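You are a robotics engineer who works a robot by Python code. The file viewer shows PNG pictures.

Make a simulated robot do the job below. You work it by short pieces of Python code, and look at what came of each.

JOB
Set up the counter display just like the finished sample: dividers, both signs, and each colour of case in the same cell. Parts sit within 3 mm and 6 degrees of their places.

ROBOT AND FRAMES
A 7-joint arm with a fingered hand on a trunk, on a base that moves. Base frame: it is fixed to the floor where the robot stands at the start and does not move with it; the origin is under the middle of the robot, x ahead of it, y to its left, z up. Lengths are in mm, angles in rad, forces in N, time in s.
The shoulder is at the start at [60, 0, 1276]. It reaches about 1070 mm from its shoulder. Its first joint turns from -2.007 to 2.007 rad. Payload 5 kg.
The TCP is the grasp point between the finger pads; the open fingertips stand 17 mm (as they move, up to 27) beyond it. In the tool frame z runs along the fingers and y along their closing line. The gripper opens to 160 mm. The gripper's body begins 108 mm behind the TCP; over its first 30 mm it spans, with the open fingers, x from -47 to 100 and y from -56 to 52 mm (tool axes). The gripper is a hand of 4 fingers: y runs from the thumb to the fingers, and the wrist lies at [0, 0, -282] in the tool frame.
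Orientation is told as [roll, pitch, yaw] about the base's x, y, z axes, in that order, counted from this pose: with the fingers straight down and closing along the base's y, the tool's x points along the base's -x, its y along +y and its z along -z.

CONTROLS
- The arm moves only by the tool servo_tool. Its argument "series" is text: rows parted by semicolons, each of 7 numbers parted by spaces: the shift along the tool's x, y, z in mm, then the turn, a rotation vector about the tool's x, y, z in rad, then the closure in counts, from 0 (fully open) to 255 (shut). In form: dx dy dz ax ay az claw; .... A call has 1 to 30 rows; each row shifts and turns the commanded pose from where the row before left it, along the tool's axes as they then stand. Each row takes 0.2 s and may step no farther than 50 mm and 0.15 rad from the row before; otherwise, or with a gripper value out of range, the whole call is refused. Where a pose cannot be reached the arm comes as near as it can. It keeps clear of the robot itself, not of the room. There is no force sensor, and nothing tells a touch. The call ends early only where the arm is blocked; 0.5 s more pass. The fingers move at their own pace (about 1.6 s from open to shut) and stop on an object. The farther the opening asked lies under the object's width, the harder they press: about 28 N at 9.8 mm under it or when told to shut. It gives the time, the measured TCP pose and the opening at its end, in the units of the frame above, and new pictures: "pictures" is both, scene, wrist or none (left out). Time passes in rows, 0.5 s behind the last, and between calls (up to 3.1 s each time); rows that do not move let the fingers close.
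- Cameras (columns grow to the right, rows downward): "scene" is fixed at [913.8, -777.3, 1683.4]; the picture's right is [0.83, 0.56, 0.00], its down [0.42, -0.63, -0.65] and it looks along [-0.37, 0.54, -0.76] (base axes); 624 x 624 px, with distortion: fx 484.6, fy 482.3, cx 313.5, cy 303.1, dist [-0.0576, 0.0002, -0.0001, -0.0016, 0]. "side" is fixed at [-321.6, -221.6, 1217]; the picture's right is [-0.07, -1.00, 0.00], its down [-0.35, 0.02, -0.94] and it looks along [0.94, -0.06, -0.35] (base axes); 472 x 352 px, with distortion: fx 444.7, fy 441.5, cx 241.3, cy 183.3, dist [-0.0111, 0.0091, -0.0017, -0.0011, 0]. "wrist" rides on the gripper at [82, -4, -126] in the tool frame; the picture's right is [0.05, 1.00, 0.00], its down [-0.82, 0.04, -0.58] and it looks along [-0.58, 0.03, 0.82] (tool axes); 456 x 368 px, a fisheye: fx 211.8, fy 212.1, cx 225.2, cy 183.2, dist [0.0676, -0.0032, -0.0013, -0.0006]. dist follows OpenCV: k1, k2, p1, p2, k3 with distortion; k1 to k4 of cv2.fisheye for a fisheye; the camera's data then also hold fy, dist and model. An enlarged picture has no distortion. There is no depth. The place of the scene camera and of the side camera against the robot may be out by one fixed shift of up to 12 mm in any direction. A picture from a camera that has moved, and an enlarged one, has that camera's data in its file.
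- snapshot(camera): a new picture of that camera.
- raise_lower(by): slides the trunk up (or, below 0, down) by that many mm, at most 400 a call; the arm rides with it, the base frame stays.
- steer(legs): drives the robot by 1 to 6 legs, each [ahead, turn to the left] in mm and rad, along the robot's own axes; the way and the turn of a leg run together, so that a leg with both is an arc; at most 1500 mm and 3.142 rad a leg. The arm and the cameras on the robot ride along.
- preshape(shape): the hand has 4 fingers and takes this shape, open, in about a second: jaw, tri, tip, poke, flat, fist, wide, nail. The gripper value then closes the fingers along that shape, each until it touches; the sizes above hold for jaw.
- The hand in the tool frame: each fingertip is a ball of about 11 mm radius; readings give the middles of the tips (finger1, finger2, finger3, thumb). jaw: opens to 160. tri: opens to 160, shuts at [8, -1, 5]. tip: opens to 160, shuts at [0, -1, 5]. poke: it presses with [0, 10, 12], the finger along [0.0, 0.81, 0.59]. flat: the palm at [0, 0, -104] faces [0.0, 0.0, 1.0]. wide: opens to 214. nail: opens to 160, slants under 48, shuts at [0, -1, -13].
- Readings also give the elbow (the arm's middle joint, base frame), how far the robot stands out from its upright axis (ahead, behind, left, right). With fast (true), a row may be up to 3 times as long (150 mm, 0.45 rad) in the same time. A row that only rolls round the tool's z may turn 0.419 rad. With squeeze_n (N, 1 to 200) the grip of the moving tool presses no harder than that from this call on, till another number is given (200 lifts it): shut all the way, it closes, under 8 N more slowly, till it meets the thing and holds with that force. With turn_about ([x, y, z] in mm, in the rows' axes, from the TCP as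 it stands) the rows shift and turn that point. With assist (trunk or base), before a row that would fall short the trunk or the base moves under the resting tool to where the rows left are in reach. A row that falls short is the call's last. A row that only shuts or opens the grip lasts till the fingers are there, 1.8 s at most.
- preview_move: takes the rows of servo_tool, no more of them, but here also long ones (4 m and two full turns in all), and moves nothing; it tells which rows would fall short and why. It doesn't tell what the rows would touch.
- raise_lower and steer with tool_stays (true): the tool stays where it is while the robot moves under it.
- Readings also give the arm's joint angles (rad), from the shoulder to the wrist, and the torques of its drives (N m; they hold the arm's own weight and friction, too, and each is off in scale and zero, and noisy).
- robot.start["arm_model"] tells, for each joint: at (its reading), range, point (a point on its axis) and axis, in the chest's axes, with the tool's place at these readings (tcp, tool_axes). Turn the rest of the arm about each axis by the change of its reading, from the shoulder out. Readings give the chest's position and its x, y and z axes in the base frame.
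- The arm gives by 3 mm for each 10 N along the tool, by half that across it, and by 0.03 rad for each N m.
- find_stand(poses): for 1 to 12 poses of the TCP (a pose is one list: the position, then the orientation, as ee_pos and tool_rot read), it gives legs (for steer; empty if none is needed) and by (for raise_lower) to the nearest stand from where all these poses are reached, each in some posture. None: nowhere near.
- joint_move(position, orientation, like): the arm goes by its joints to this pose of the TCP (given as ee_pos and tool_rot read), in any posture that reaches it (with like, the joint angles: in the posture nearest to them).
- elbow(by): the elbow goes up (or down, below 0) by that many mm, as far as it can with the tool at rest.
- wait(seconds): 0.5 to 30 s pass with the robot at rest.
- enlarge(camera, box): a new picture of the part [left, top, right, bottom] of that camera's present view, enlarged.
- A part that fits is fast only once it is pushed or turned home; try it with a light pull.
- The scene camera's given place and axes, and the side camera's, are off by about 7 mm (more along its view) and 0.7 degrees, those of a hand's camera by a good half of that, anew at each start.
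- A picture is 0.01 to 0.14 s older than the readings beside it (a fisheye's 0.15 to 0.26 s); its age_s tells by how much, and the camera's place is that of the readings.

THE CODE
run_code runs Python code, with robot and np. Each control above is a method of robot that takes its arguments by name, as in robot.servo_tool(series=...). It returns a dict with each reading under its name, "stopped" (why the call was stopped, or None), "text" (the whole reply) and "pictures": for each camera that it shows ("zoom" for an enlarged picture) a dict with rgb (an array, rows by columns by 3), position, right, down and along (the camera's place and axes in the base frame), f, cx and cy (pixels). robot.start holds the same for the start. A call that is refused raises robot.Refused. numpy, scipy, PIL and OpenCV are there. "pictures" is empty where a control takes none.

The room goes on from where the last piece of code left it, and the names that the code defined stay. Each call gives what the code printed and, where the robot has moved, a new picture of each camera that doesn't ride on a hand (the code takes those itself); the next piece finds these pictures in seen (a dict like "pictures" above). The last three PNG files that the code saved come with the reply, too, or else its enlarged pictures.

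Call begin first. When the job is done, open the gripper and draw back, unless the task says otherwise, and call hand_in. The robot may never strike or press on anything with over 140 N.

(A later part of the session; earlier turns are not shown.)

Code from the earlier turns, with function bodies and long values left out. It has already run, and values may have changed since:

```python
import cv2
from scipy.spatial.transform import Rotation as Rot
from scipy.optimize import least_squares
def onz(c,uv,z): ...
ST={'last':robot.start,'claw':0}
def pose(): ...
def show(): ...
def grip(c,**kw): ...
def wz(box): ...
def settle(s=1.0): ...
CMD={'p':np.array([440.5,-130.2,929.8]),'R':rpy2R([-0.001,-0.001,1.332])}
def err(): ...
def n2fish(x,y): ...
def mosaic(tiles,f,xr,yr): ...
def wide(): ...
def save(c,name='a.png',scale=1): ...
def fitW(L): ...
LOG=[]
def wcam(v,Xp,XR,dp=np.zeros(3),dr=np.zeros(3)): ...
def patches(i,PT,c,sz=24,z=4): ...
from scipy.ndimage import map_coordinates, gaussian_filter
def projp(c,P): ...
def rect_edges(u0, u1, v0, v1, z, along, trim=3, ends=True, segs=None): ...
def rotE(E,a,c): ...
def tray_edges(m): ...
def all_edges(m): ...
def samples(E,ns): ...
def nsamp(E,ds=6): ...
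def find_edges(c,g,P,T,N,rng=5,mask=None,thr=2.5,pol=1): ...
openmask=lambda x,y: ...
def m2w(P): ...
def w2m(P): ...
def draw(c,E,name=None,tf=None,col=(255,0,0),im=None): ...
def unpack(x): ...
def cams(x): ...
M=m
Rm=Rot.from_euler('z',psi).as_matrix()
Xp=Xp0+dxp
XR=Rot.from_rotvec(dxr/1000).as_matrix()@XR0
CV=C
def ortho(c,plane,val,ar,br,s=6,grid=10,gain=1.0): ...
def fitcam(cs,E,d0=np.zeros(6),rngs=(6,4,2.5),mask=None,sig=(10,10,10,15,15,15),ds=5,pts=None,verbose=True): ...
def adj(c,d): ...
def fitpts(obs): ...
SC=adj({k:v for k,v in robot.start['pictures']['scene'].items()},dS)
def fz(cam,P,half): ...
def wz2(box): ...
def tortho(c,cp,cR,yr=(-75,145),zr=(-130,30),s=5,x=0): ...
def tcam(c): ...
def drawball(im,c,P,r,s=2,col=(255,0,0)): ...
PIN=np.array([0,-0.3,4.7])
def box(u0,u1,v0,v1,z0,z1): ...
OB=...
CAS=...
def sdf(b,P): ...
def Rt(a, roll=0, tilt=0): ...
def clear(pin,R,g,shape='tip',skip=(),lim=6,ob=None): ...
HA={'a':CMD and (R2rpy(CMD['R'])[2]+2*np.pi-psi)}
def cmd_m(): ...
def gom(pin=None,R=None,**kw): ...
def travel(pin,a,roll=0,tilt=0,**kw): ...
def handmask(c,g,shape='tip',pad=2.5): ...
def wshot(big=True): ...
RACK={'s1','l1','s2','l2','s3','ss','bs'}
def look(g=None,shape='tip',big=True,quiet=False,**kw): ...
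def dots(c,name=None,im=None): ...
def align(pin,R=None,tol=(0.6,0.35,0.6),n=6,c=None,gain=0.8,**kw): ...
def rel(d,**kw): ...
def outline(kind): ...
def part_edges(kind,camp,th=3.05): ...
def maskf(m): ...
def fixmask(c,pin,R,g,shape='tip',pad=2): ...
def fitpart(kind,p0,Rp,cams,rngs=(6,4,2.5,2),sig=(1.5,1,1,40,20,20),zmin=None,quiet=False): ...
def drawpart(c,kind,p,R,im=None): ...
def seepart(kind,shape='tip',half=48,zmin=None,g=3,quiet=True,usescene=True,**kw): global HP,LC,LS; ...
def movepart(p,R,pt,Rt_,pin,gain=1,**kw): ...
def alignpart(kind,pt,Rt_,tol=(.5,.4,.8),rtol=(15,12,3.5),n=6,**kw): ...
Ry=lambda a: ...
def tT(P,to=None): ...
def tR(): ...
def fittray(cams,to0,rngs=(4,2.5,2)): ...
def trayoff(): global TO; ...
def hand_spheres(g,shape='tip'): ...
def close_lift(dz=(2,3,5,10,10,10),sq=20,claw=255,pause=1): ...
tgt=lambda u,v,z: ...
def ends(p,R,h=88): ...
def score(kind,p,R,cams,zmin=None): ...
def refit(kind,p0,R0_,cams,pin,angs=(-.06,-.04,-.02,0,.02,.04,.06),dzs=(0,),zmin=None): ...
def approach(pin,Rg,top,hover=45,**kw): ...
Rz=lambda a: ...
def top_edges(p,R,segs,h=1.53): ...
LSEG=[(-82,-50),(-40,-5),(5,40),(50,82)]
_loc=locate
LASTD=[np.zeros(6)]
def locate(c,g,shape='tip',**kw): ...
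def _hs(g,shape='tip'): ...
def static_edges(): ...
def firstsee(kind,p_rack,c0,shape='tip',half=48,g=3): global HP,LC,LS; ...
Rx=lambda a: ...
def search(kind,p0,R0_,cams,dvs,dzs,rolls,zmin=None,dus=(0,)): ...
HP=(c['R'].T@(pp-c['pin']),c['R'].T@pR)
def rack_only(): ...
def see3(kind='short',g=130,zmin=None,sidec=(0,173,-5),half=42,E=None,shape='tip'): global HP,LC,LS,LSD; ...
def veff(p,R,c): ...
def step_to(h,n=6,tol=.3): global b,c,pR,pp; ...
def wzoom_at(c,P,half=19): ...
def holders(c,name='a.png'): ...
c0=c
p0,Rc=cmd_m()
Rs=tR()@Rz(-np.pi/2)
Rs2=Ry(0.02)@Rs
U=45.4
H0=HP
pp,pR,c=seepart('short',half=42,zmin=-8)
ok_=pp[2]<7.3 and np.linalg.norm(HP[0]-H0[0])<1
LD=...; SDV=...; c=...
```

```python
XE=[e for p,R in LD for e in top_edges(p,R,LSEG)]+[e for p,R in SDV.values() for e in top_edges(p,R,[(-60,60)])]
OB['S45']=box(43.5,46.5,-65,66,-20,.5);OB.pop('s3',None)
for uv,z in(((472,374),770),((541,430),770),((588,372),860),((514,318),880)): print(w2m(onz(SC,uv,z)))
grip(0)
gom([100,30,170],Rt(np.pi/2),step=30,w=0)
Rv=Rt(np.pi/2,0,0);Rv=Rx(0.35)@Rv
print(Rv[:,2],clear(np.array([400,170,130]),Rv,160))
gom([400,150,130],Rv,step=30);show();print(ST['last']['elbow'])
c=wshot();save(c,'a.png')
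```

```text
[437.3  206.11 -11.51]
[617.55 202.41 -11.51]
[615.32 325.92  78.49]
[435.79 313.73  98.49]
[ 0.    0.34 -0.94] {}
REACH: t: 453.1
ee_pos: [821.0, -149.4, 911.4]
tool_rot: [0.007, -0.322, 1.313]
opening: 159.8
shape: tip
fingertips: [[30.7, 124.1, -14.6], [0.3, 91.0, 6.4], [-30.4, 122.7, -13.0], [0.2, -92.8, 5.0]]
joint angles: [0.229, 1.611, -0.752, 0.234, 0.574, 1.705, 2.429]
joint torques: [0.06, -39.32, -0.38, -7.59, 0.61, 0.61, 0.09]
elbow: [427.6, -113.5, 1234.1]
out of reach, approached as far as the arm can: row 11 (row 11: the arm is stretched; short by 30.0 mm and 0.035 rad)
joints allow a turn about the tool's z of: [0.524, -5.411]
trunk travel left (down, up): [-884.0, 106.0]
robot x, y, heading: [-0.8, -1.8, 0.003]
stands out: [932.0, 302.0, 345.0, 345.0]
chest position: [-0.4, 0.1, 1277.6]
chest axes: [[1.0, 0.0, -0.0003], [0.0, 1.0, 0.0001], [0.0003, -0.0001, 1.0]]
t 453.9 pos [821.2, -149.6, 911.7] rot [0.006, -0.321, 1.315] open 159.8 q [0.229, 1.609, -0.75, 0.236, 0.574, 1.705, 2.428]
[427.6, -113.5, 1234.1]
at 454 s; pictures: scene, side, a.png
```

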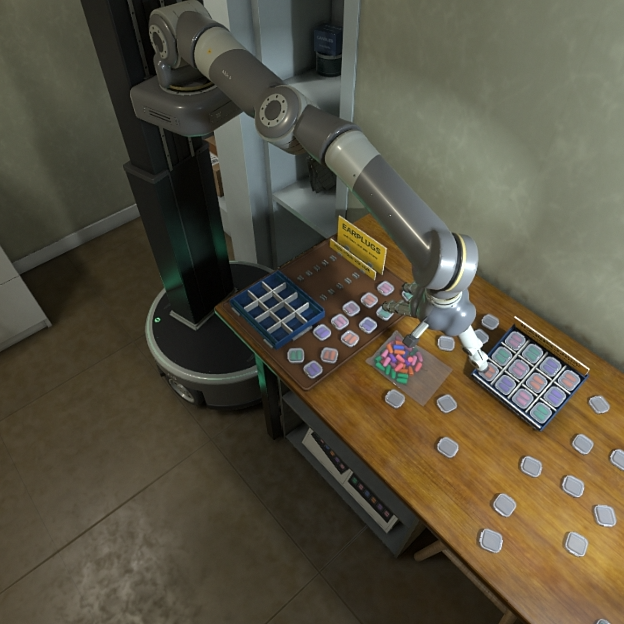

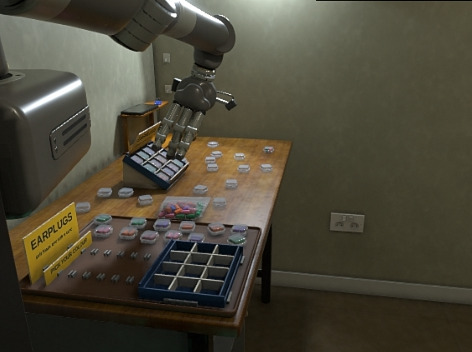

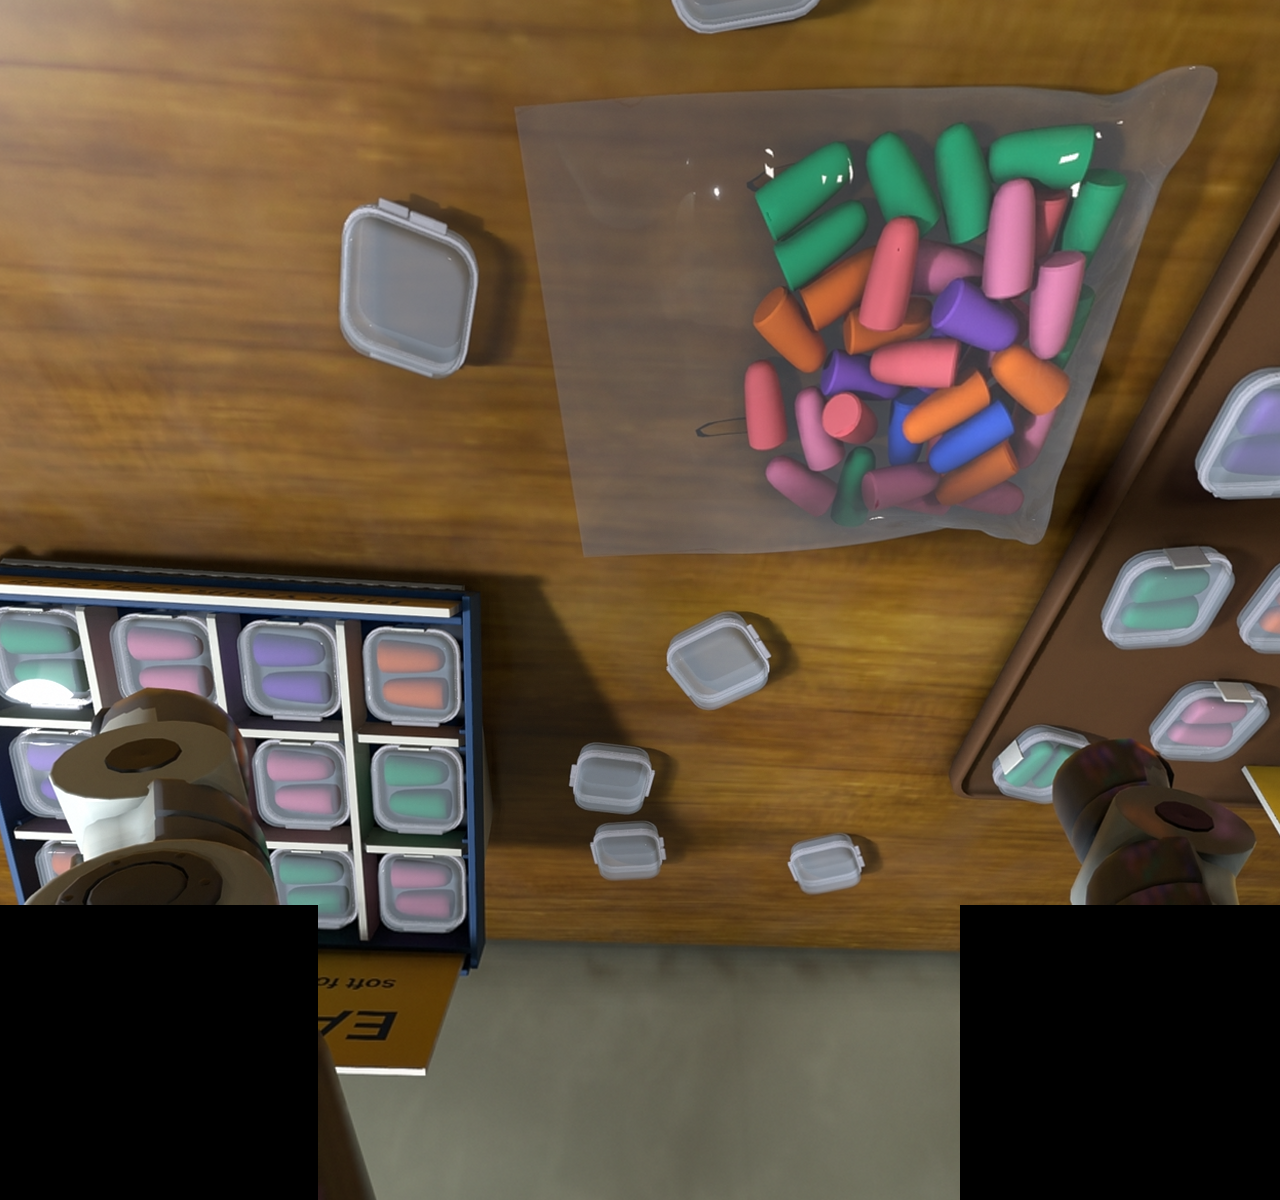

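```python
z=wz([85,140,195,250]);save(z['rgb'][::-1,::-1].copy(),'a.png',2)
rel([-150,0,30],step=25);print(err())
```

```text
(array([-29.14,  -4.24,  -1.62]), array([-23.08,  10.79,  -7.87]))
at 457 s; pictures: scene, side, a.png
```

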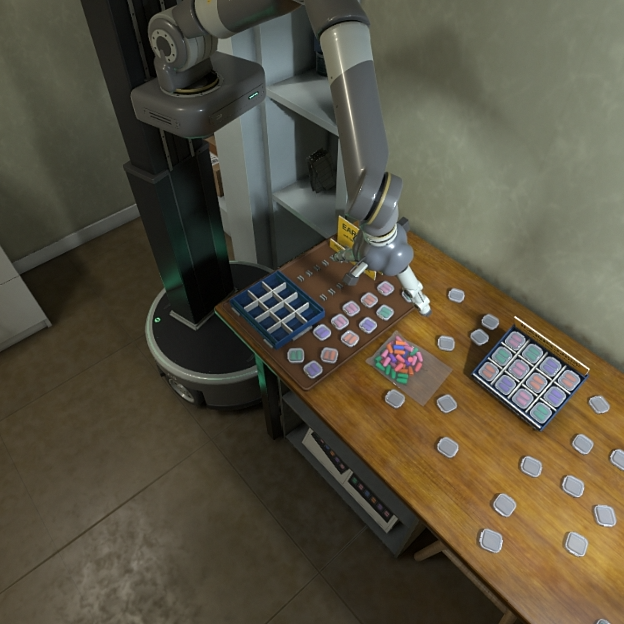

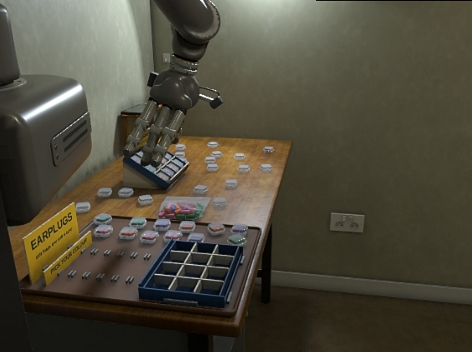

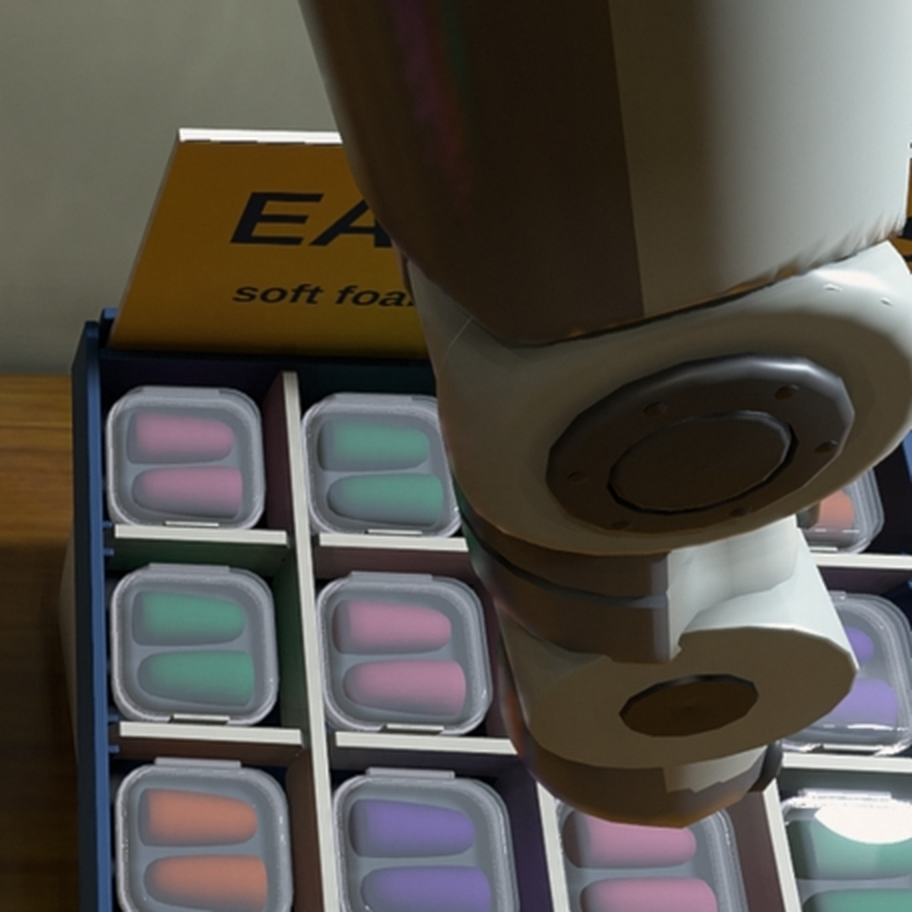

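```python
p,R=pose();CMD['p']=p.copy();CMD['R']=R.copy()
L=[];VC=[]
def rec():
    l=dict(LOG[-1]);L.append(l)
for pin,a in(([200,150,150],np.pi/2),([160,250,110],np.pi/2),([160,160,90],np.pi/2),([160,70,90],np.pi/2),([100,0,90],np.pi),([100,110,90],np.pi),([110,190,120],np.pi)):
    if abs(a-HA['a'])>.1: travel(pin,a,step=20,w=1.2)
    else: gom(pin,Rt(a),step=20,w=1.2)
    rec();VC.append(wshot())
Wr,Wt,rv,sd=fitW(L);print(rv*1000,Wt,sd)
for v_ in VC:
    v_['cp']=Wr@v_['cp']+Wt;v_['cR']=Wr@v_['cR']
CMD['p']=Wr@CMD['p']+Wt;CMD['R']=Wr@CMD['R'];LASTD[0]=np.zeros(6)
VCL=[]
for v_ in VC[1:]:
    cc=_loc(v_,160);print(cc['d'],cc['n_ok'],cc['med'],cc['sd']);VCL.append(cc)
save(dots(VCL[1]),'a.png');save(dots(VCL[4]),'b.png')
```

```text
[-0.71 -0.57  4.55] [ 0.77 -4.    1.44] [0.56 1.03 0.81]
[ 0.   -0.06 -1.69  0.75 -1.1   0.22] 99 0.09665871411561966 [0.59 0.3  0.29 1.72 1.75 0.81]
[ 1.04  1.33 -0.11  1.17  1.43  1.69] 159 0.17483138293027878 [0.15 0.13 0.19 1.15 1.37 0.65]
[-0.59 -0.68  0.51  4.84  2.    2.06] 440 0.3758223280310631 [0.06 0.06 0.11 0.41 0.64 0.3 ]
[ 1.01  1.25  0.13 -4.1   3.55  1.96] 908 0.2744033820927143 [0.04 0.07 0.07 0.53 0.38 0.22]
[ 0.21 -1.91 -0.15  0.53  2.49  1.11] 724 0.1897275298833847 [0.04 0.06 0.1  0.48 0.41 0.24]
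[ 0.4   0.4  -0.34  1.49 -0.8   1.16] 596 0.1737058237195015 [0.08 0.08 0.07 0.49 0.43 0.23]
at 478 s; pictures: scene, side, a.png, b.png
```

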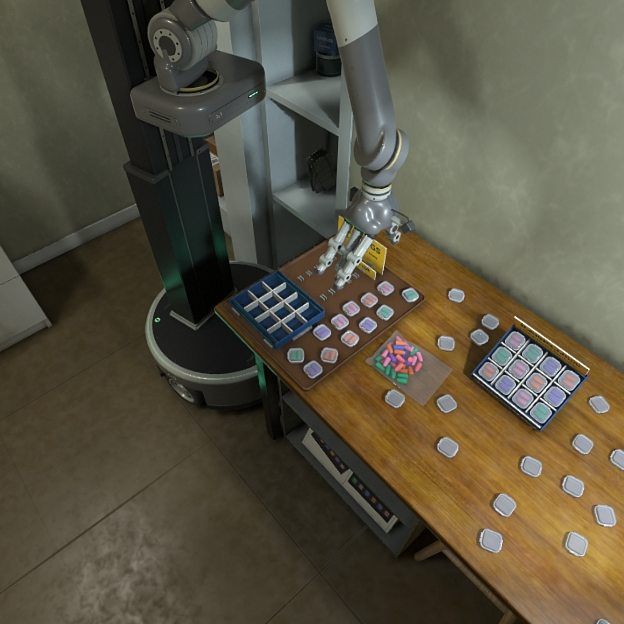

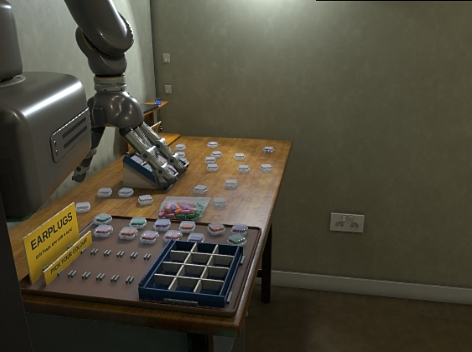

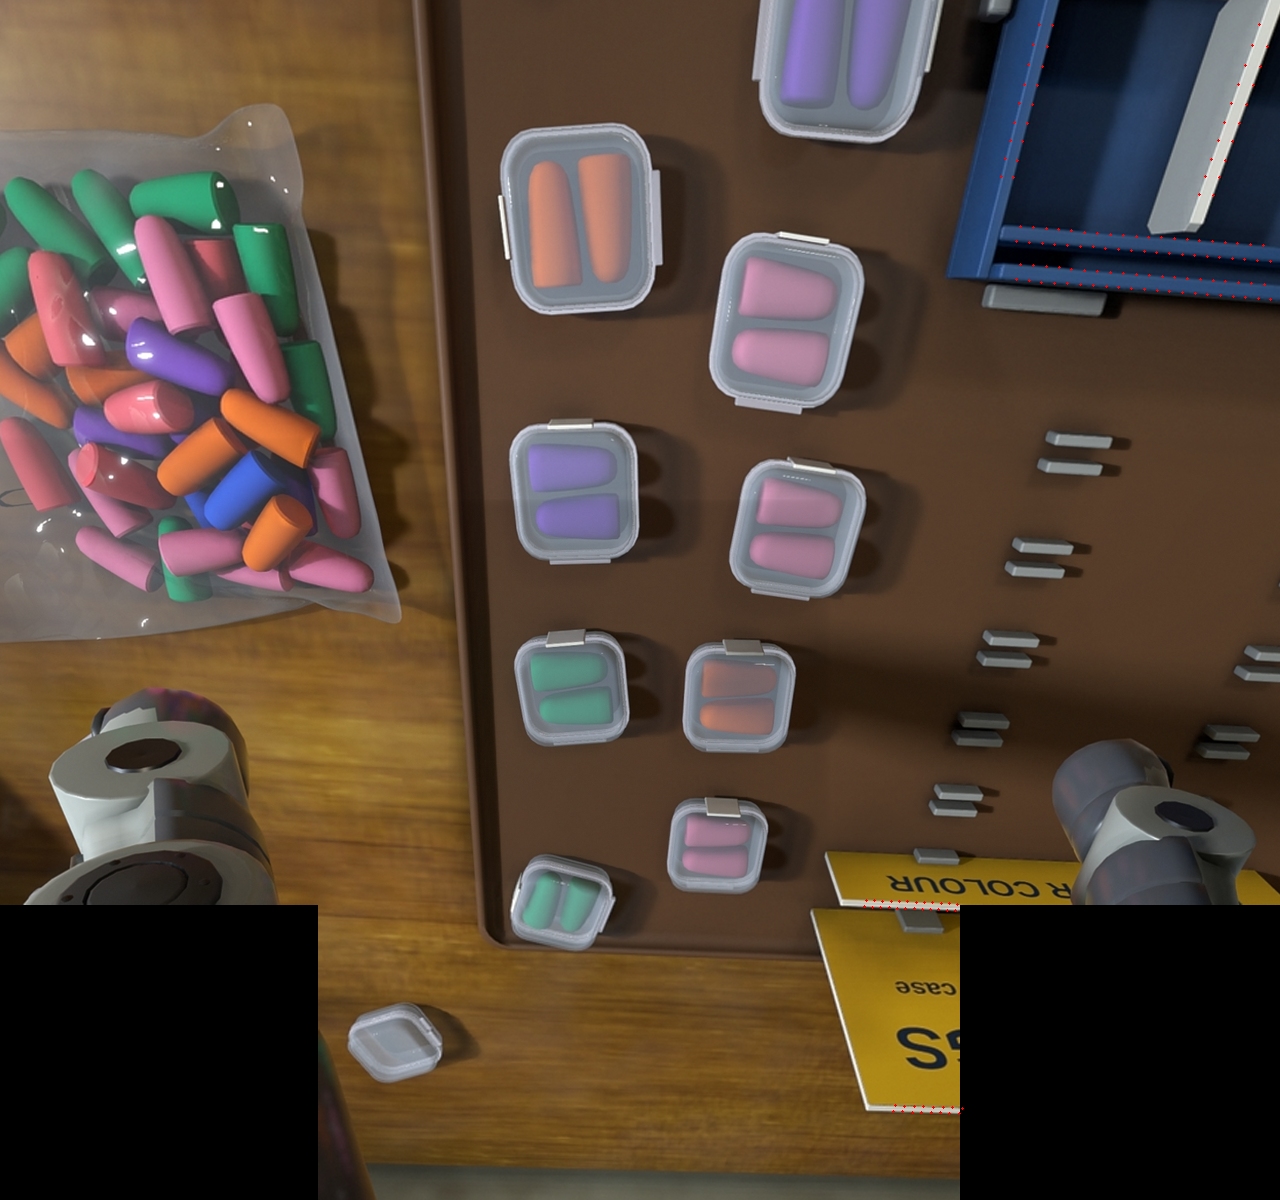

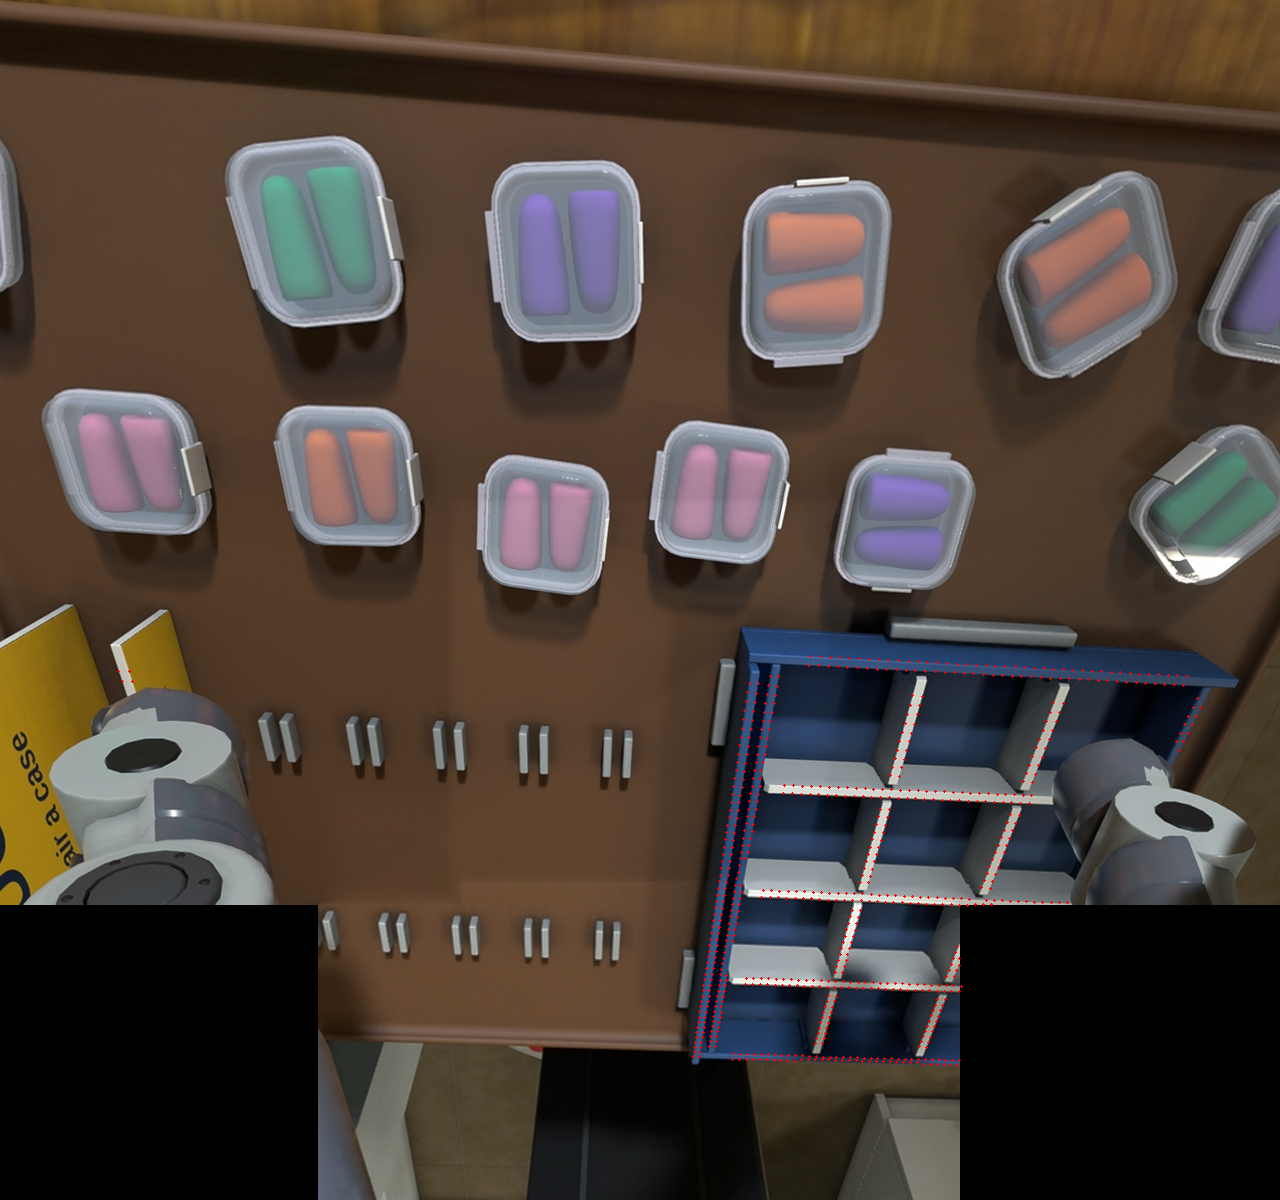

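```python
sd=fz('side',m2w([130,193,-14]),39)
save(np.vstack([np.hstack([ortho(sd,'u',130.5-17,(165,225),(-28,4),s=9,grid=5,gain=1.3),ortho(CV[1],'v',193.5-18.5,(100,160),(-28,4),s=9,grid=5,gain=1.3)]),
 np.hstack([ortho(CV[0],'v',253.5-18.5,(100,160),(-28,4),s=9,grid=5,gain=1.3),ortho(CV[12],'u',132-17.5,(60,120),(-28,4),s=9,grid=5,gain=1.3)])]),'a.png')
save(np.hstack([ortho(VCL[4],'z',z,(160,210),(108,158),s=11,grid=5) for z in(-13,)]+[ortho(VCL[1],'z',z,(160,210),(108,158),s=11,grid=5) for z in(-13,)]),'b.png')
save(fz('side',m2w([-60,-70,-10]),39),'c.png',2)
```

```text
at 478 s; pictures: a.png, b.png, c.png
```

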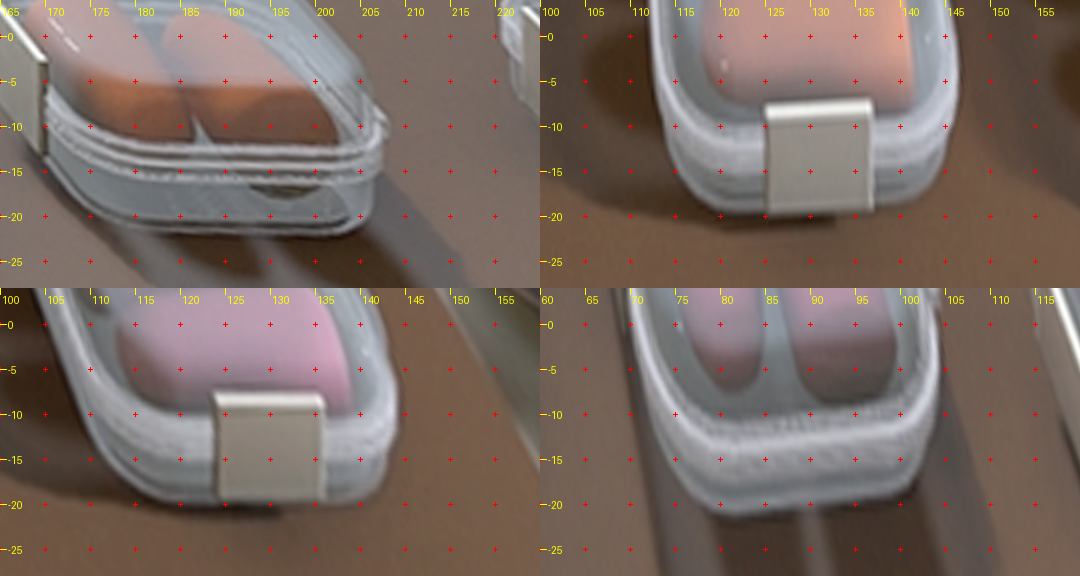

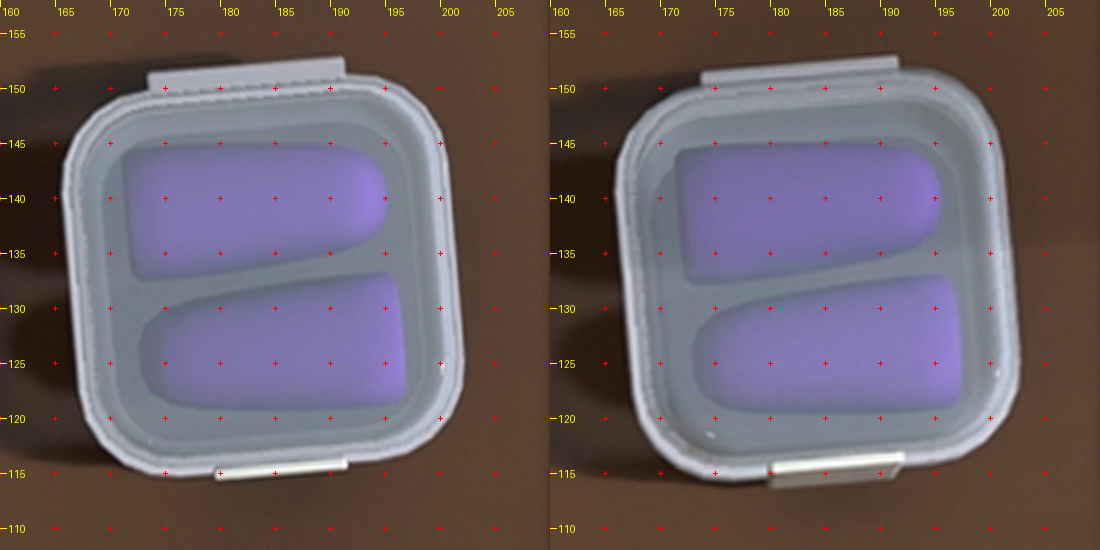

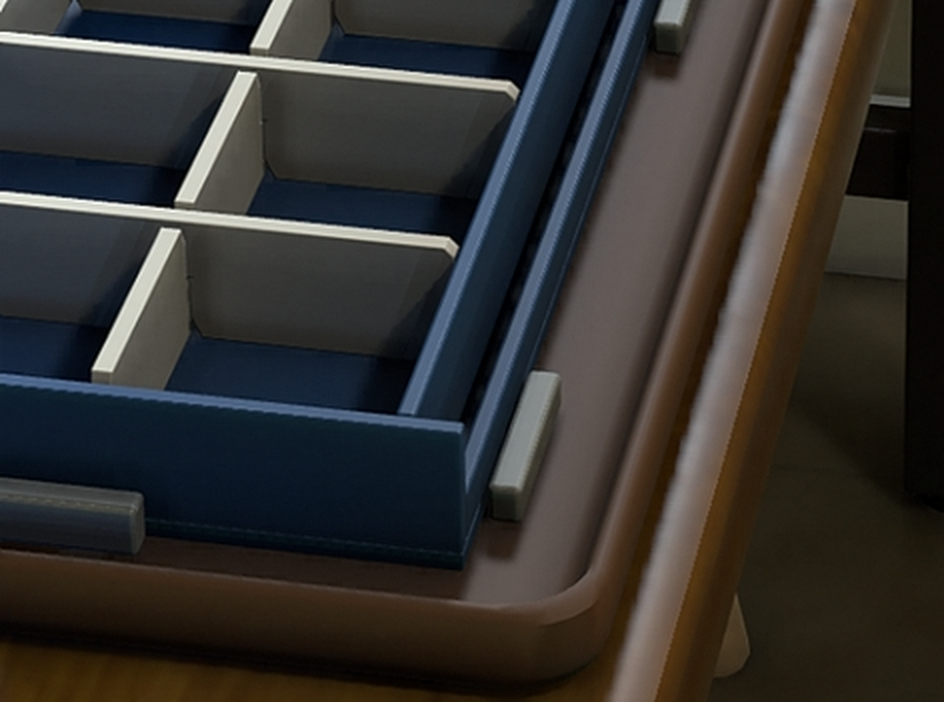

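```python
from scipy.spatial import ConvexHull
CP=dict(hb=16.3,hf=17.6,ht=16.2,z1=7.,z2=10.7,H=17.,r=8.,hin=19.2,cl=18.4)
def case_pts(q=None):
    q=q or CP;P=[]
    for h,z in((q['hb'],0.3),(q['hf'],q['z1']),(q['hf'],q['z2']),(q['ht'],q['H'])):
        r=q['r']-(q['hf']-h)
        for k,(sx,sy) in enumerate(((1,1),(-1,1),(-1,-1),(1,-1))):
            for a in np.linspace(0,np.pi/2,5)+k*np.pi/2: P.append([sx*(h-r)+r*np.cos(a),sy*(h-r)+r*np.sin(a),z])
    return np.array(P)
def case_sil(c,p,R,q=None,ds=1.5):
    P=case_pts(q);uv=projp(c,m2w(P@R.T+p));hv=ConvexHull(uv).vertices;I=[];S=[];J=[]
    for a,b in zip(hv,np.roll(hv,-1)):
        n=int(np.linalg.norm(P[a]-P[b])/ds)+1
        for t in (np.arange(n)+.5)/n:
            x=P[a]+t*(P[b]-P[a])
            if (x[1]>12 and abs(x[0])<10.5) or (x[1]<-12 and abs(x[0])<7.5): continue
            I.append(a);J.append(b);S.append(t)
    return np.array(I),np.array(J),np.array(S)
def case_edges(c,p,R,rng,q=None,thr=5):
    if 'gc_' not in c: c['gc_']=gaussian_filter(c['rgb'][...,1:].astype(np.float32).mean(2),.7)
    I,J,S=case_sil(c,p,R,q);P=case_pts(q);X=P[I]+S[:,None]*(P[J]-P[I]);T=P[J]-P[I];T/=np.linalg.norm(T,axis=1)[:,None];N=np.array([0,0,8.5])-X;N/=np.linalg.norm(N,axis=1)[:,None]
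    ok,qq,n,o=find_edges(c,c['gc_'],m2w(X@R.T+p),T@R.T@Rm.T,N@R.T@Rm.T,rng,maskf(c['mask']) if 'mask' in c else None,thr=thr)
    return I[ok],J[ok],S[ok],qq[ok],n[ok],o[ok]
def case_res(c,F,p,R,q=None):
    I,J,S,qq,n,o=F
    if len(I)==0: return np.zeros(0)
    P=case_pts(q);X=P[I]+S[:,None]*(P[J]-P[I]);r=np.sum((projp(c,m2w(X@R.T+p))-qq)*n,1);return r/np.sqrt(1+(r/.9)**2)**.8
def fitcase(cams,x0,z=-22.5,rngs=(9,6,4,3)):
    x=np.array(x0,float)
    for rng in rngs:
        F=[case_edges(c,np.array([x[0],x[1],z]),Rz(np.radians(x[2])),rng) for c in cams]
        x=least_squares(lambda y:np.r_[np.concatenate([case_res(c,f,np.array([y[0],y[1],z]),Rz(np.radians(y[2]))) for c,f in zip(cams,F)]),(y-x0)/20],x,max_nfev=10).x
    o=np.concatenate([f[5] for f in F]);return x,len(o),float(np.median(np.abs(o))) if len(o) else 9
def drawcase(c,p,R,im=None,col=(255,0,0)):
    im=c['rgb'].copy() if im is None else im;uv=projp(c,m2w(case_pts()@R.T+p))
    cv2.polylines(im,[np.round(uv[ConvexHull(uv).vertices]*16).astype(np.int32)],True,col,1,cv2.LINE_AA,4)
    a=projp(c,m2w(np.array([[-6,-18.4,15],[6,-18.4,15]])@R.T+p));cv2.line(im,tuple(a[0].astype(int).tolist()),tuple(a[1].astype(int).tolist()),(255,255,0),1,cv2.LINE_AA);return im
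for c_ in CV:
    if 'mask' not in c_: Y,X=np.mgrid[:c_['rgb'].shape[0],:c_['rgb'].shape[1]];c_['mask']=openmask(X,Y).astype(np.uint8)
CC=[CV[i] for i in(0,1,2,4,5,8,10,11,12)]+VCL[3:]
for k in CAS: x,n_,md=fitcase(CC,CAS[k]);CAS[k]=x
ks=list(CAS);pk=['hb','hf','ht','z1','z2','H','r']
for it in range(2):
    F={k:[case_edges(c_,np.r_[CAS[k][:2],-22.5],Rz(np.radians(CAS[k][2])),3) for c_ in CC] for k in ks};q0=np.array([CP[a] for a in pk])
    f=lambda y:np.r_[np.concatenate([case_res(c_,f_,np.r_[CAS[k][:2],-22.5],Rz(np.radians(CAS[k][2])),dict(zip(pk,y))) for k in ks for c_,f_ in zip(CC,F[k])]),(y-q0)]
    CP.update(zip(pk,least_squares(f,q0,max_nfev=6).x));print({a:round(float(b),2) for a,b in CP.items()})
    for k in ks:
        x,n_,md=fitcase(CC,CAS[k],rngs=(4,3));CAS[k]=x
        if it: print(k,x,n_,round(md,2))
im=None
for k in ks: im=drawcase(VCL[4],np.r_[CAS[k][:2],-22.5],Rz(np.radians(CAS[k][2])),im)
save(im[:700],'a.png')
save(np.vstack([ortho(c_,'z',-14,(195,225),(20,35),s=30,grid=2) for c_ in(VCL[2],)]+[ortho(c_,'z',-14,(195,225),(20,35),s=30,grid=2) for c_ in(VCL[3],CV[10])]),'b.png')
```

```text
{'hb': 16.13, 'hf': 17.66, 'ht': 16.38, 'z1': 8.19, 'z2': 9.95, 'H': 15.77, 'r': 8.63, 'hin': 19.2, 'cl': 18.4}
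{'hb': 16.11, 'hf': 17.65, 'ht': 16.33, 'z1': 8.42, 'z2': 10.08, 'H': 15.86, 'r': 8.65, 'hin': 19.2, 'cl': 18.4}
P1 [130.26 253.03  -0.52] 599 0.42
O1 [130.22 192.95   1.94] 797 0.34
P2 [120.31 139.14  -4.56] 984 0.3
P3 [131.91  89.36  -3.57] 1004 0.29
V1 [127.09  35.66 -90.28] 926 0.29
G1 [136.61 -53.44 141.42] 576 0.39
G2 [187.57 283.68  74.99] 298 0.52
G3 [184.29 192.92   7.72] 663 0.43
V2 [184.24 132.84   4.68] 745 0.47
O2 [184.07  72.26  96.46] 844 0.48
O3 [187.06   3.99 125.68] 604 0.43
V3 [190.55 -49.57  -4.23] 325 0.33
at 478 s; pictures: a.png, b.png
```

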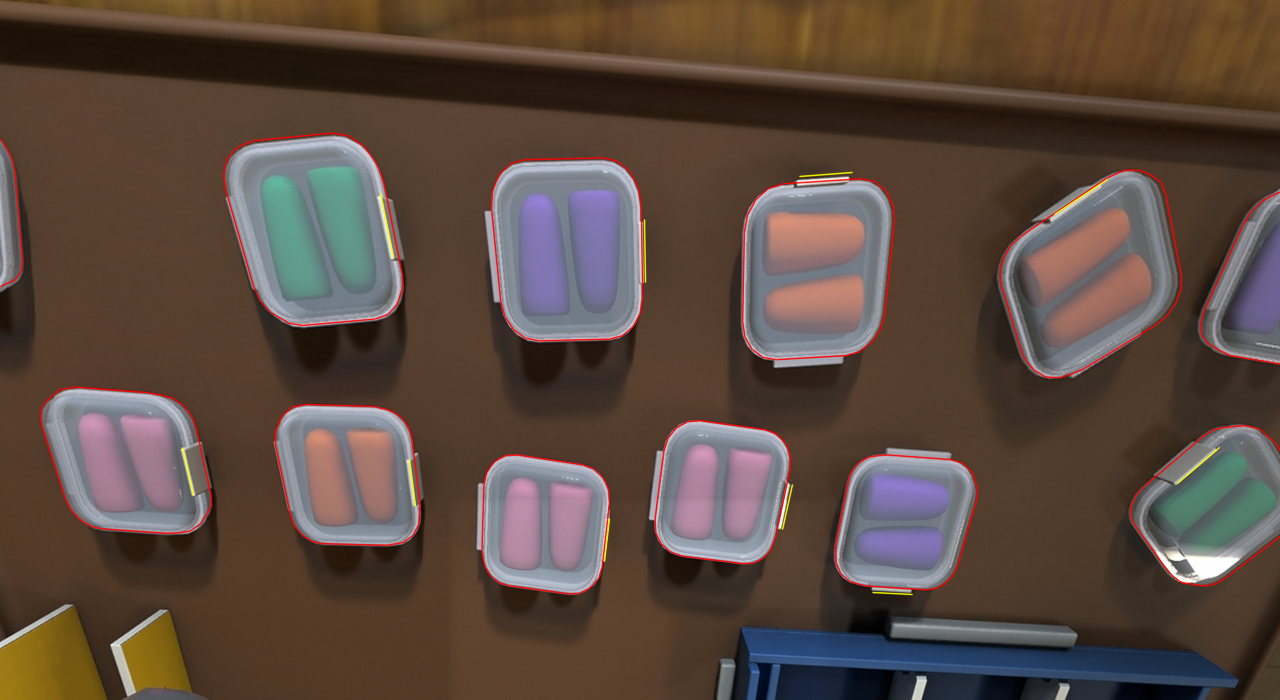

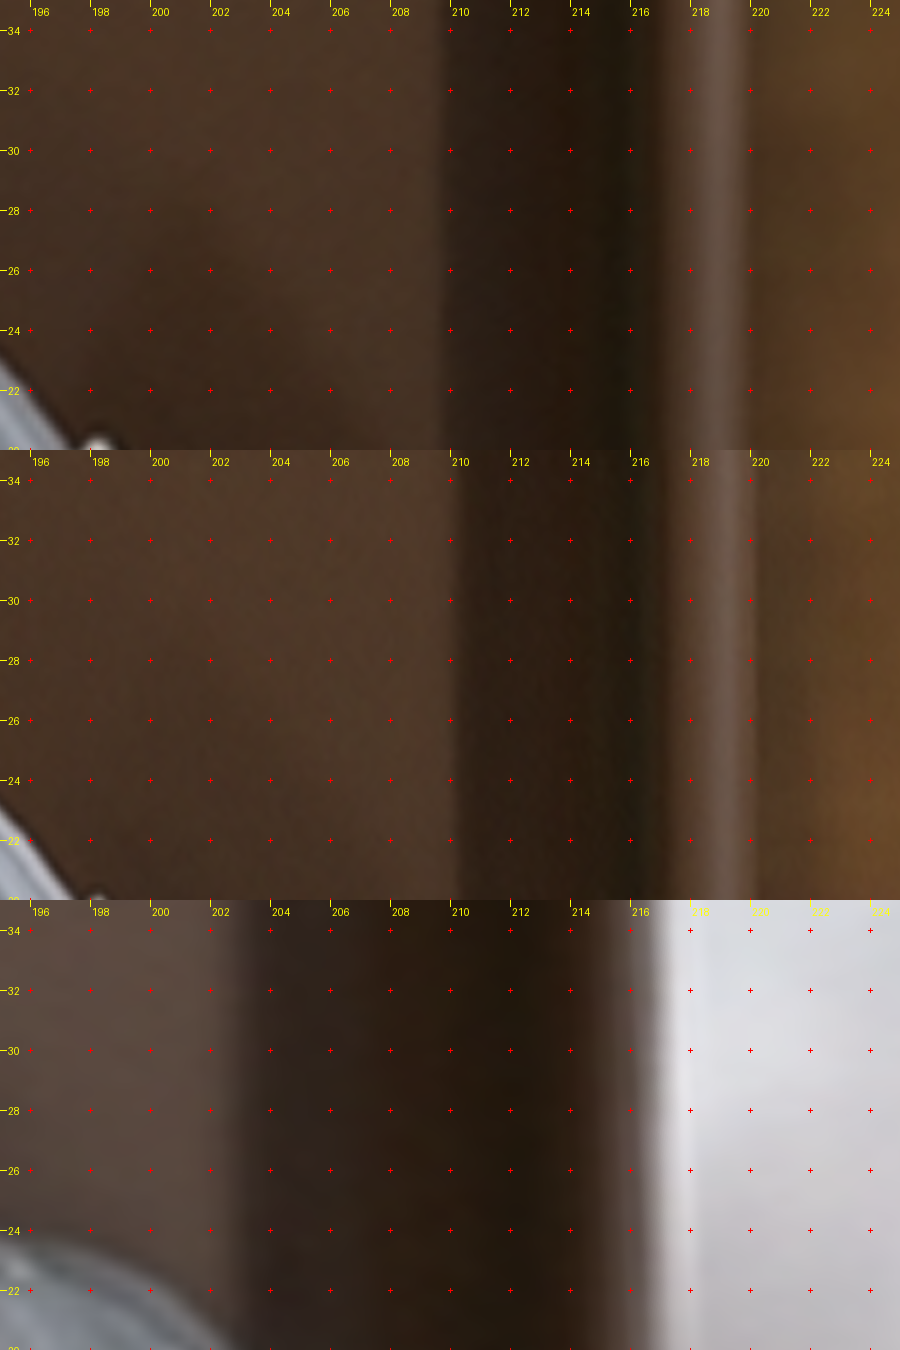

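```python
OB['rimR']=box(216,220.5,-92,310,-25,-16.3)
for k,(u,v_,a) in CAS.items(): OB[k]=(np.array([u,v_,-14.3]),np.array([17.7,18.3,8.2]),np.radians(a),8.)
grip(238);print(ST['last']['opening'])
Rg=Rt(np.pi,-.1,0);pin=np.array([0,M['bsv'],60.])
print(clear(pin,Rg,10,'tip2',skip=['bs']))
gom([40,250,130],Rg,step=20,w=0)
gom([0,M['bsv'],110],Rg,step=15);print(ST['last']['elbow'])
c=align([0,M['bsv'],110],Rg,tol=(1.5,.8,2),n=3)
rel([0,0,-21],step=5);c=align([0,M['bsv'],89],Rg,tol=(1.5,.6,2),n=3)
rel([0,0,-29],step=4);c=align(pin,Rg,tol=(1.5,.4,1.5),n=5)
c=look();dots(c,'a.png');save(fz('scene',m2w([0,289,40]),55),'b.png',1.5);print(ST['last']['elbow'])
```

```text
10.7
{}
[313.9, 164.5, 1519.3]
aligned 3 pin [ -0.   289.16 111.37] err [ 0.    0.31 -1.37] rot [ 4.91  0.08 -3.07] n 171 med 0.11
aligned 0 pin [  0.   289.26  90.48] err [-0.    0.21 -1.48] rot [ 2.38  0.14 -2.96] n 176 med 0.08
aligned 5 pin [ -0.   289.19  59.56] err [0.   0.27 0.44] rot [-4.91 -0.3   3.21] n 158 med 0.09
pin [  0.   289.24  59.73] dev [ 0.12  1.74  5.3   0.19 -0.1  -1.24] n 178 med 0.18 sd [0.58 0.17 0.46] read [0.04 0.66 5.45]
[348.8, 162.2, 1481.8]
at 499 s; pictures: scene, side, a.png, b.png
```

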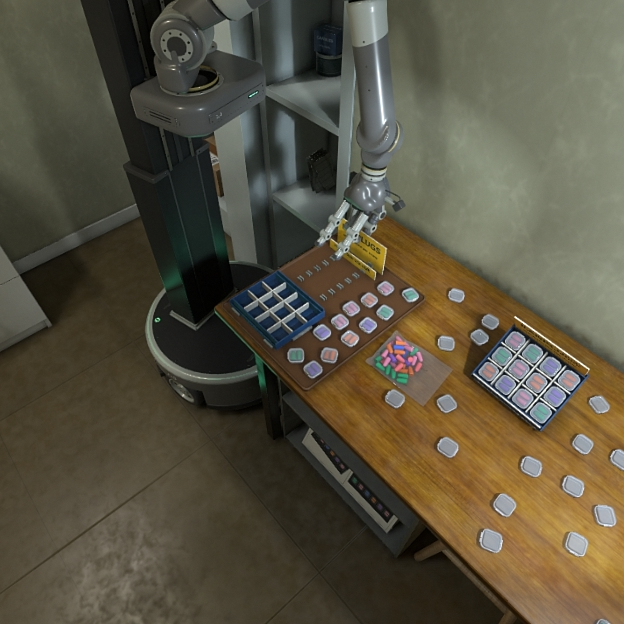

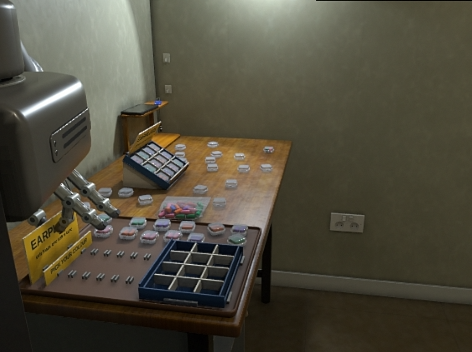

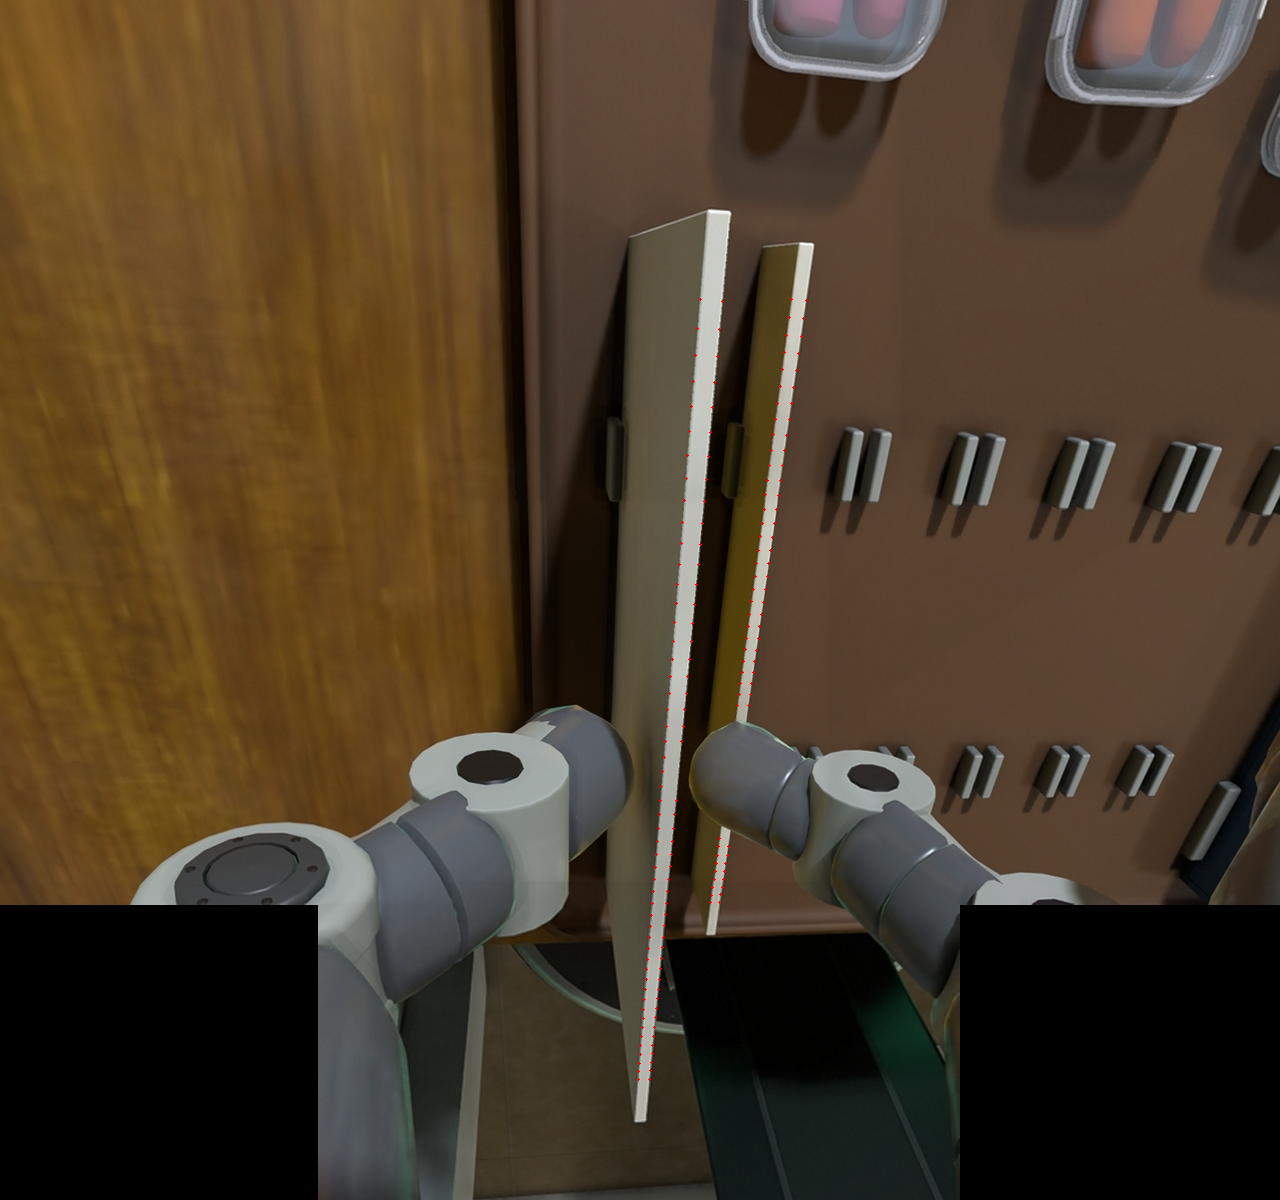

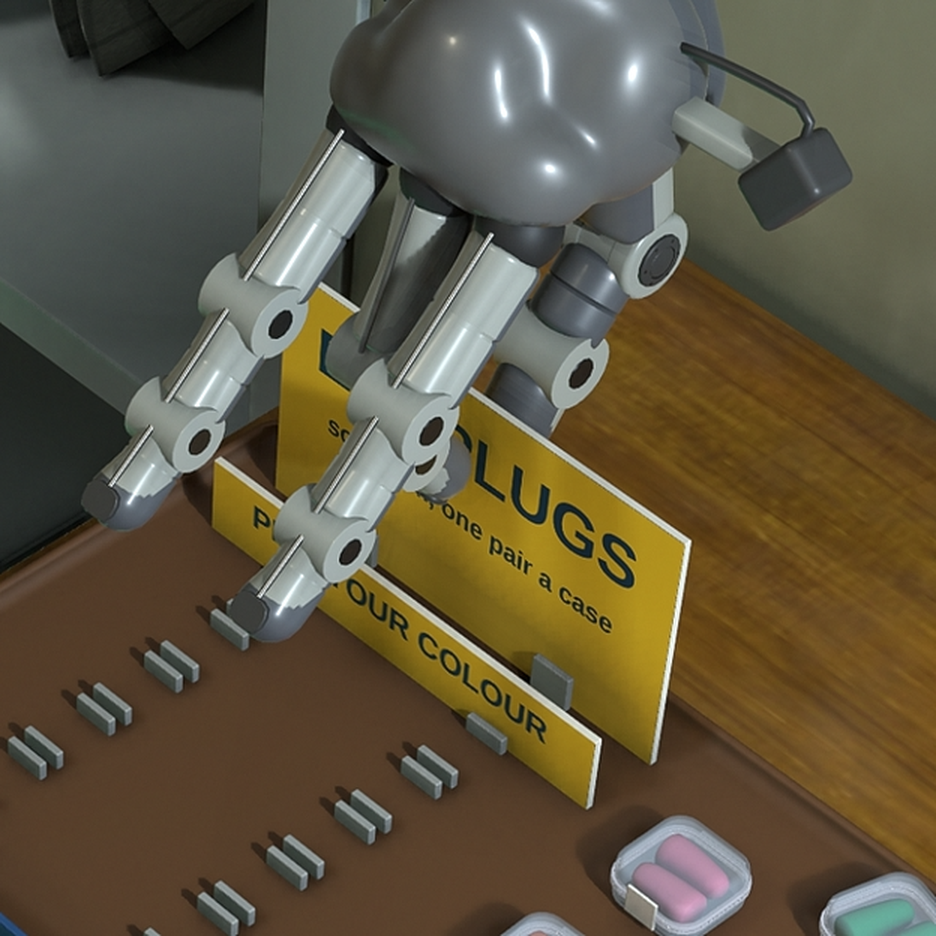

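```python
def _loc(c,g,shape='tip',E=None,rngs=(9,5,3,2),extra=None,prior=None):
    if 'm_' not in c:
        c['m_']=handmask(c,g,shape)|(cv2.dilate((c['rgb'].max(2)==0).astype(np.uint8),np.ones((19,19),np.uint8)));c['b_']=gaussian_filter(c['rgb'][...,2].astype(np.float32),0.6)
    m=c['m_'] if extra is None else c['m_']|extra
    E=static_edges() if E is None else E
    P,T,N=samples(E,nsamp(E,3));P=m2w(P);T=T@Rm.T;N=N@Rm.T
    d0=np.r_[(c['tp']-c['cp'])*0.7,0,0,0];d=d0.copy() if prior is None else prior.copy()
    mk=lambda d:dict(wcam(c,Xp,XR,d[:3],d[3:]/1000))
    for rng in rngs:
        ok,q,n,o=find_edges(mk(d),c['b_'],P,T,N,rng,maskf(m))
        def res(d):
            r=np.sum((projp(mk(d),P[ok])-q[ok])*n[ok],1)
            return np.r_[r/np.sqrt(1+(r/.6)**2)**.8,(d-d0)/np.array([.6,.6,.6,2.5,2.5,2.5])*1.0]
        s=least_squares(res,d,max_nfev=15);d=s.x
    cc=mk(d);R=Rot.from_rotvec(d[3:]/1000).as_matrix()@c['cR'];p=c['cp']+d[:3]
    cc.update(pin=w2m(p+R@PIN),R=Rm.T@R,tp_=p,tR_=R,d=d,mask=m,q=q[ok],n_ok=int(ok.sum()),med=float(np.median(np.abs(o[ok]))) if ok.any() else 9,sd=np.sqrt(np.diag(np.linalg.inv(s.jac.T@s.jac)))*.5)
    return cc
_se2=static_edges
def static_edges():
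    E=_se2()
    for k in RACK&{'ss','bs'}:
        for sg in(-1,1): E+=[((sg*86,M[k+'v']-.7,M[k+'z']),(sg*86,M[k+'v']+.7,M[k+'z']),(-sg,0,0))]*4
    return E
LASTD[0]=np.zeros(6);c=look();c0=c
if abs(c['pin'][1]-M['bsv'])>.6: c0=align([c['pin'][0],M['bsv'],c['pin'][2]],None,tol=(2,.5,2),n=4)
close_lift(dz=(2,4,6,8,10,12,12),sq=20);RACK.discard('bs');del OB['bs']
pp,pR,c=firstsee('bs',[0,M['bsv'],M['bsz']],c0,half=62)
```

```text
pin [ -0.37 288.32  55.17] dev [-0.46  0.97  0.73 -5.38  0.97 -1.36] n 182 med 0.24 sd [0.02 0.06 0.27] read [-0.54 -0.11  0.89]
aligned 2 pin [ -0.42 289.81  54.96] err [ 0.05 -0.34  0.21] rot [0. 0. 0.] n 151 med 0.17
closed 0.0 [[29.8, 105.9, 0.2], [-0.2, 9.0, 5.9], [-30.2, 102.5, 2.5], [0.1, -10.6, 2.3]]
part [  1.7  288.93 127.48] rot [12.03 -0.55 -2.59] d [-0.06 -0.04  2.06  6.25 -0.25 -1.79] [216, 149] [0.37, 0.43]
at 505 s; pictures: scene, side, a.png, b.png
```

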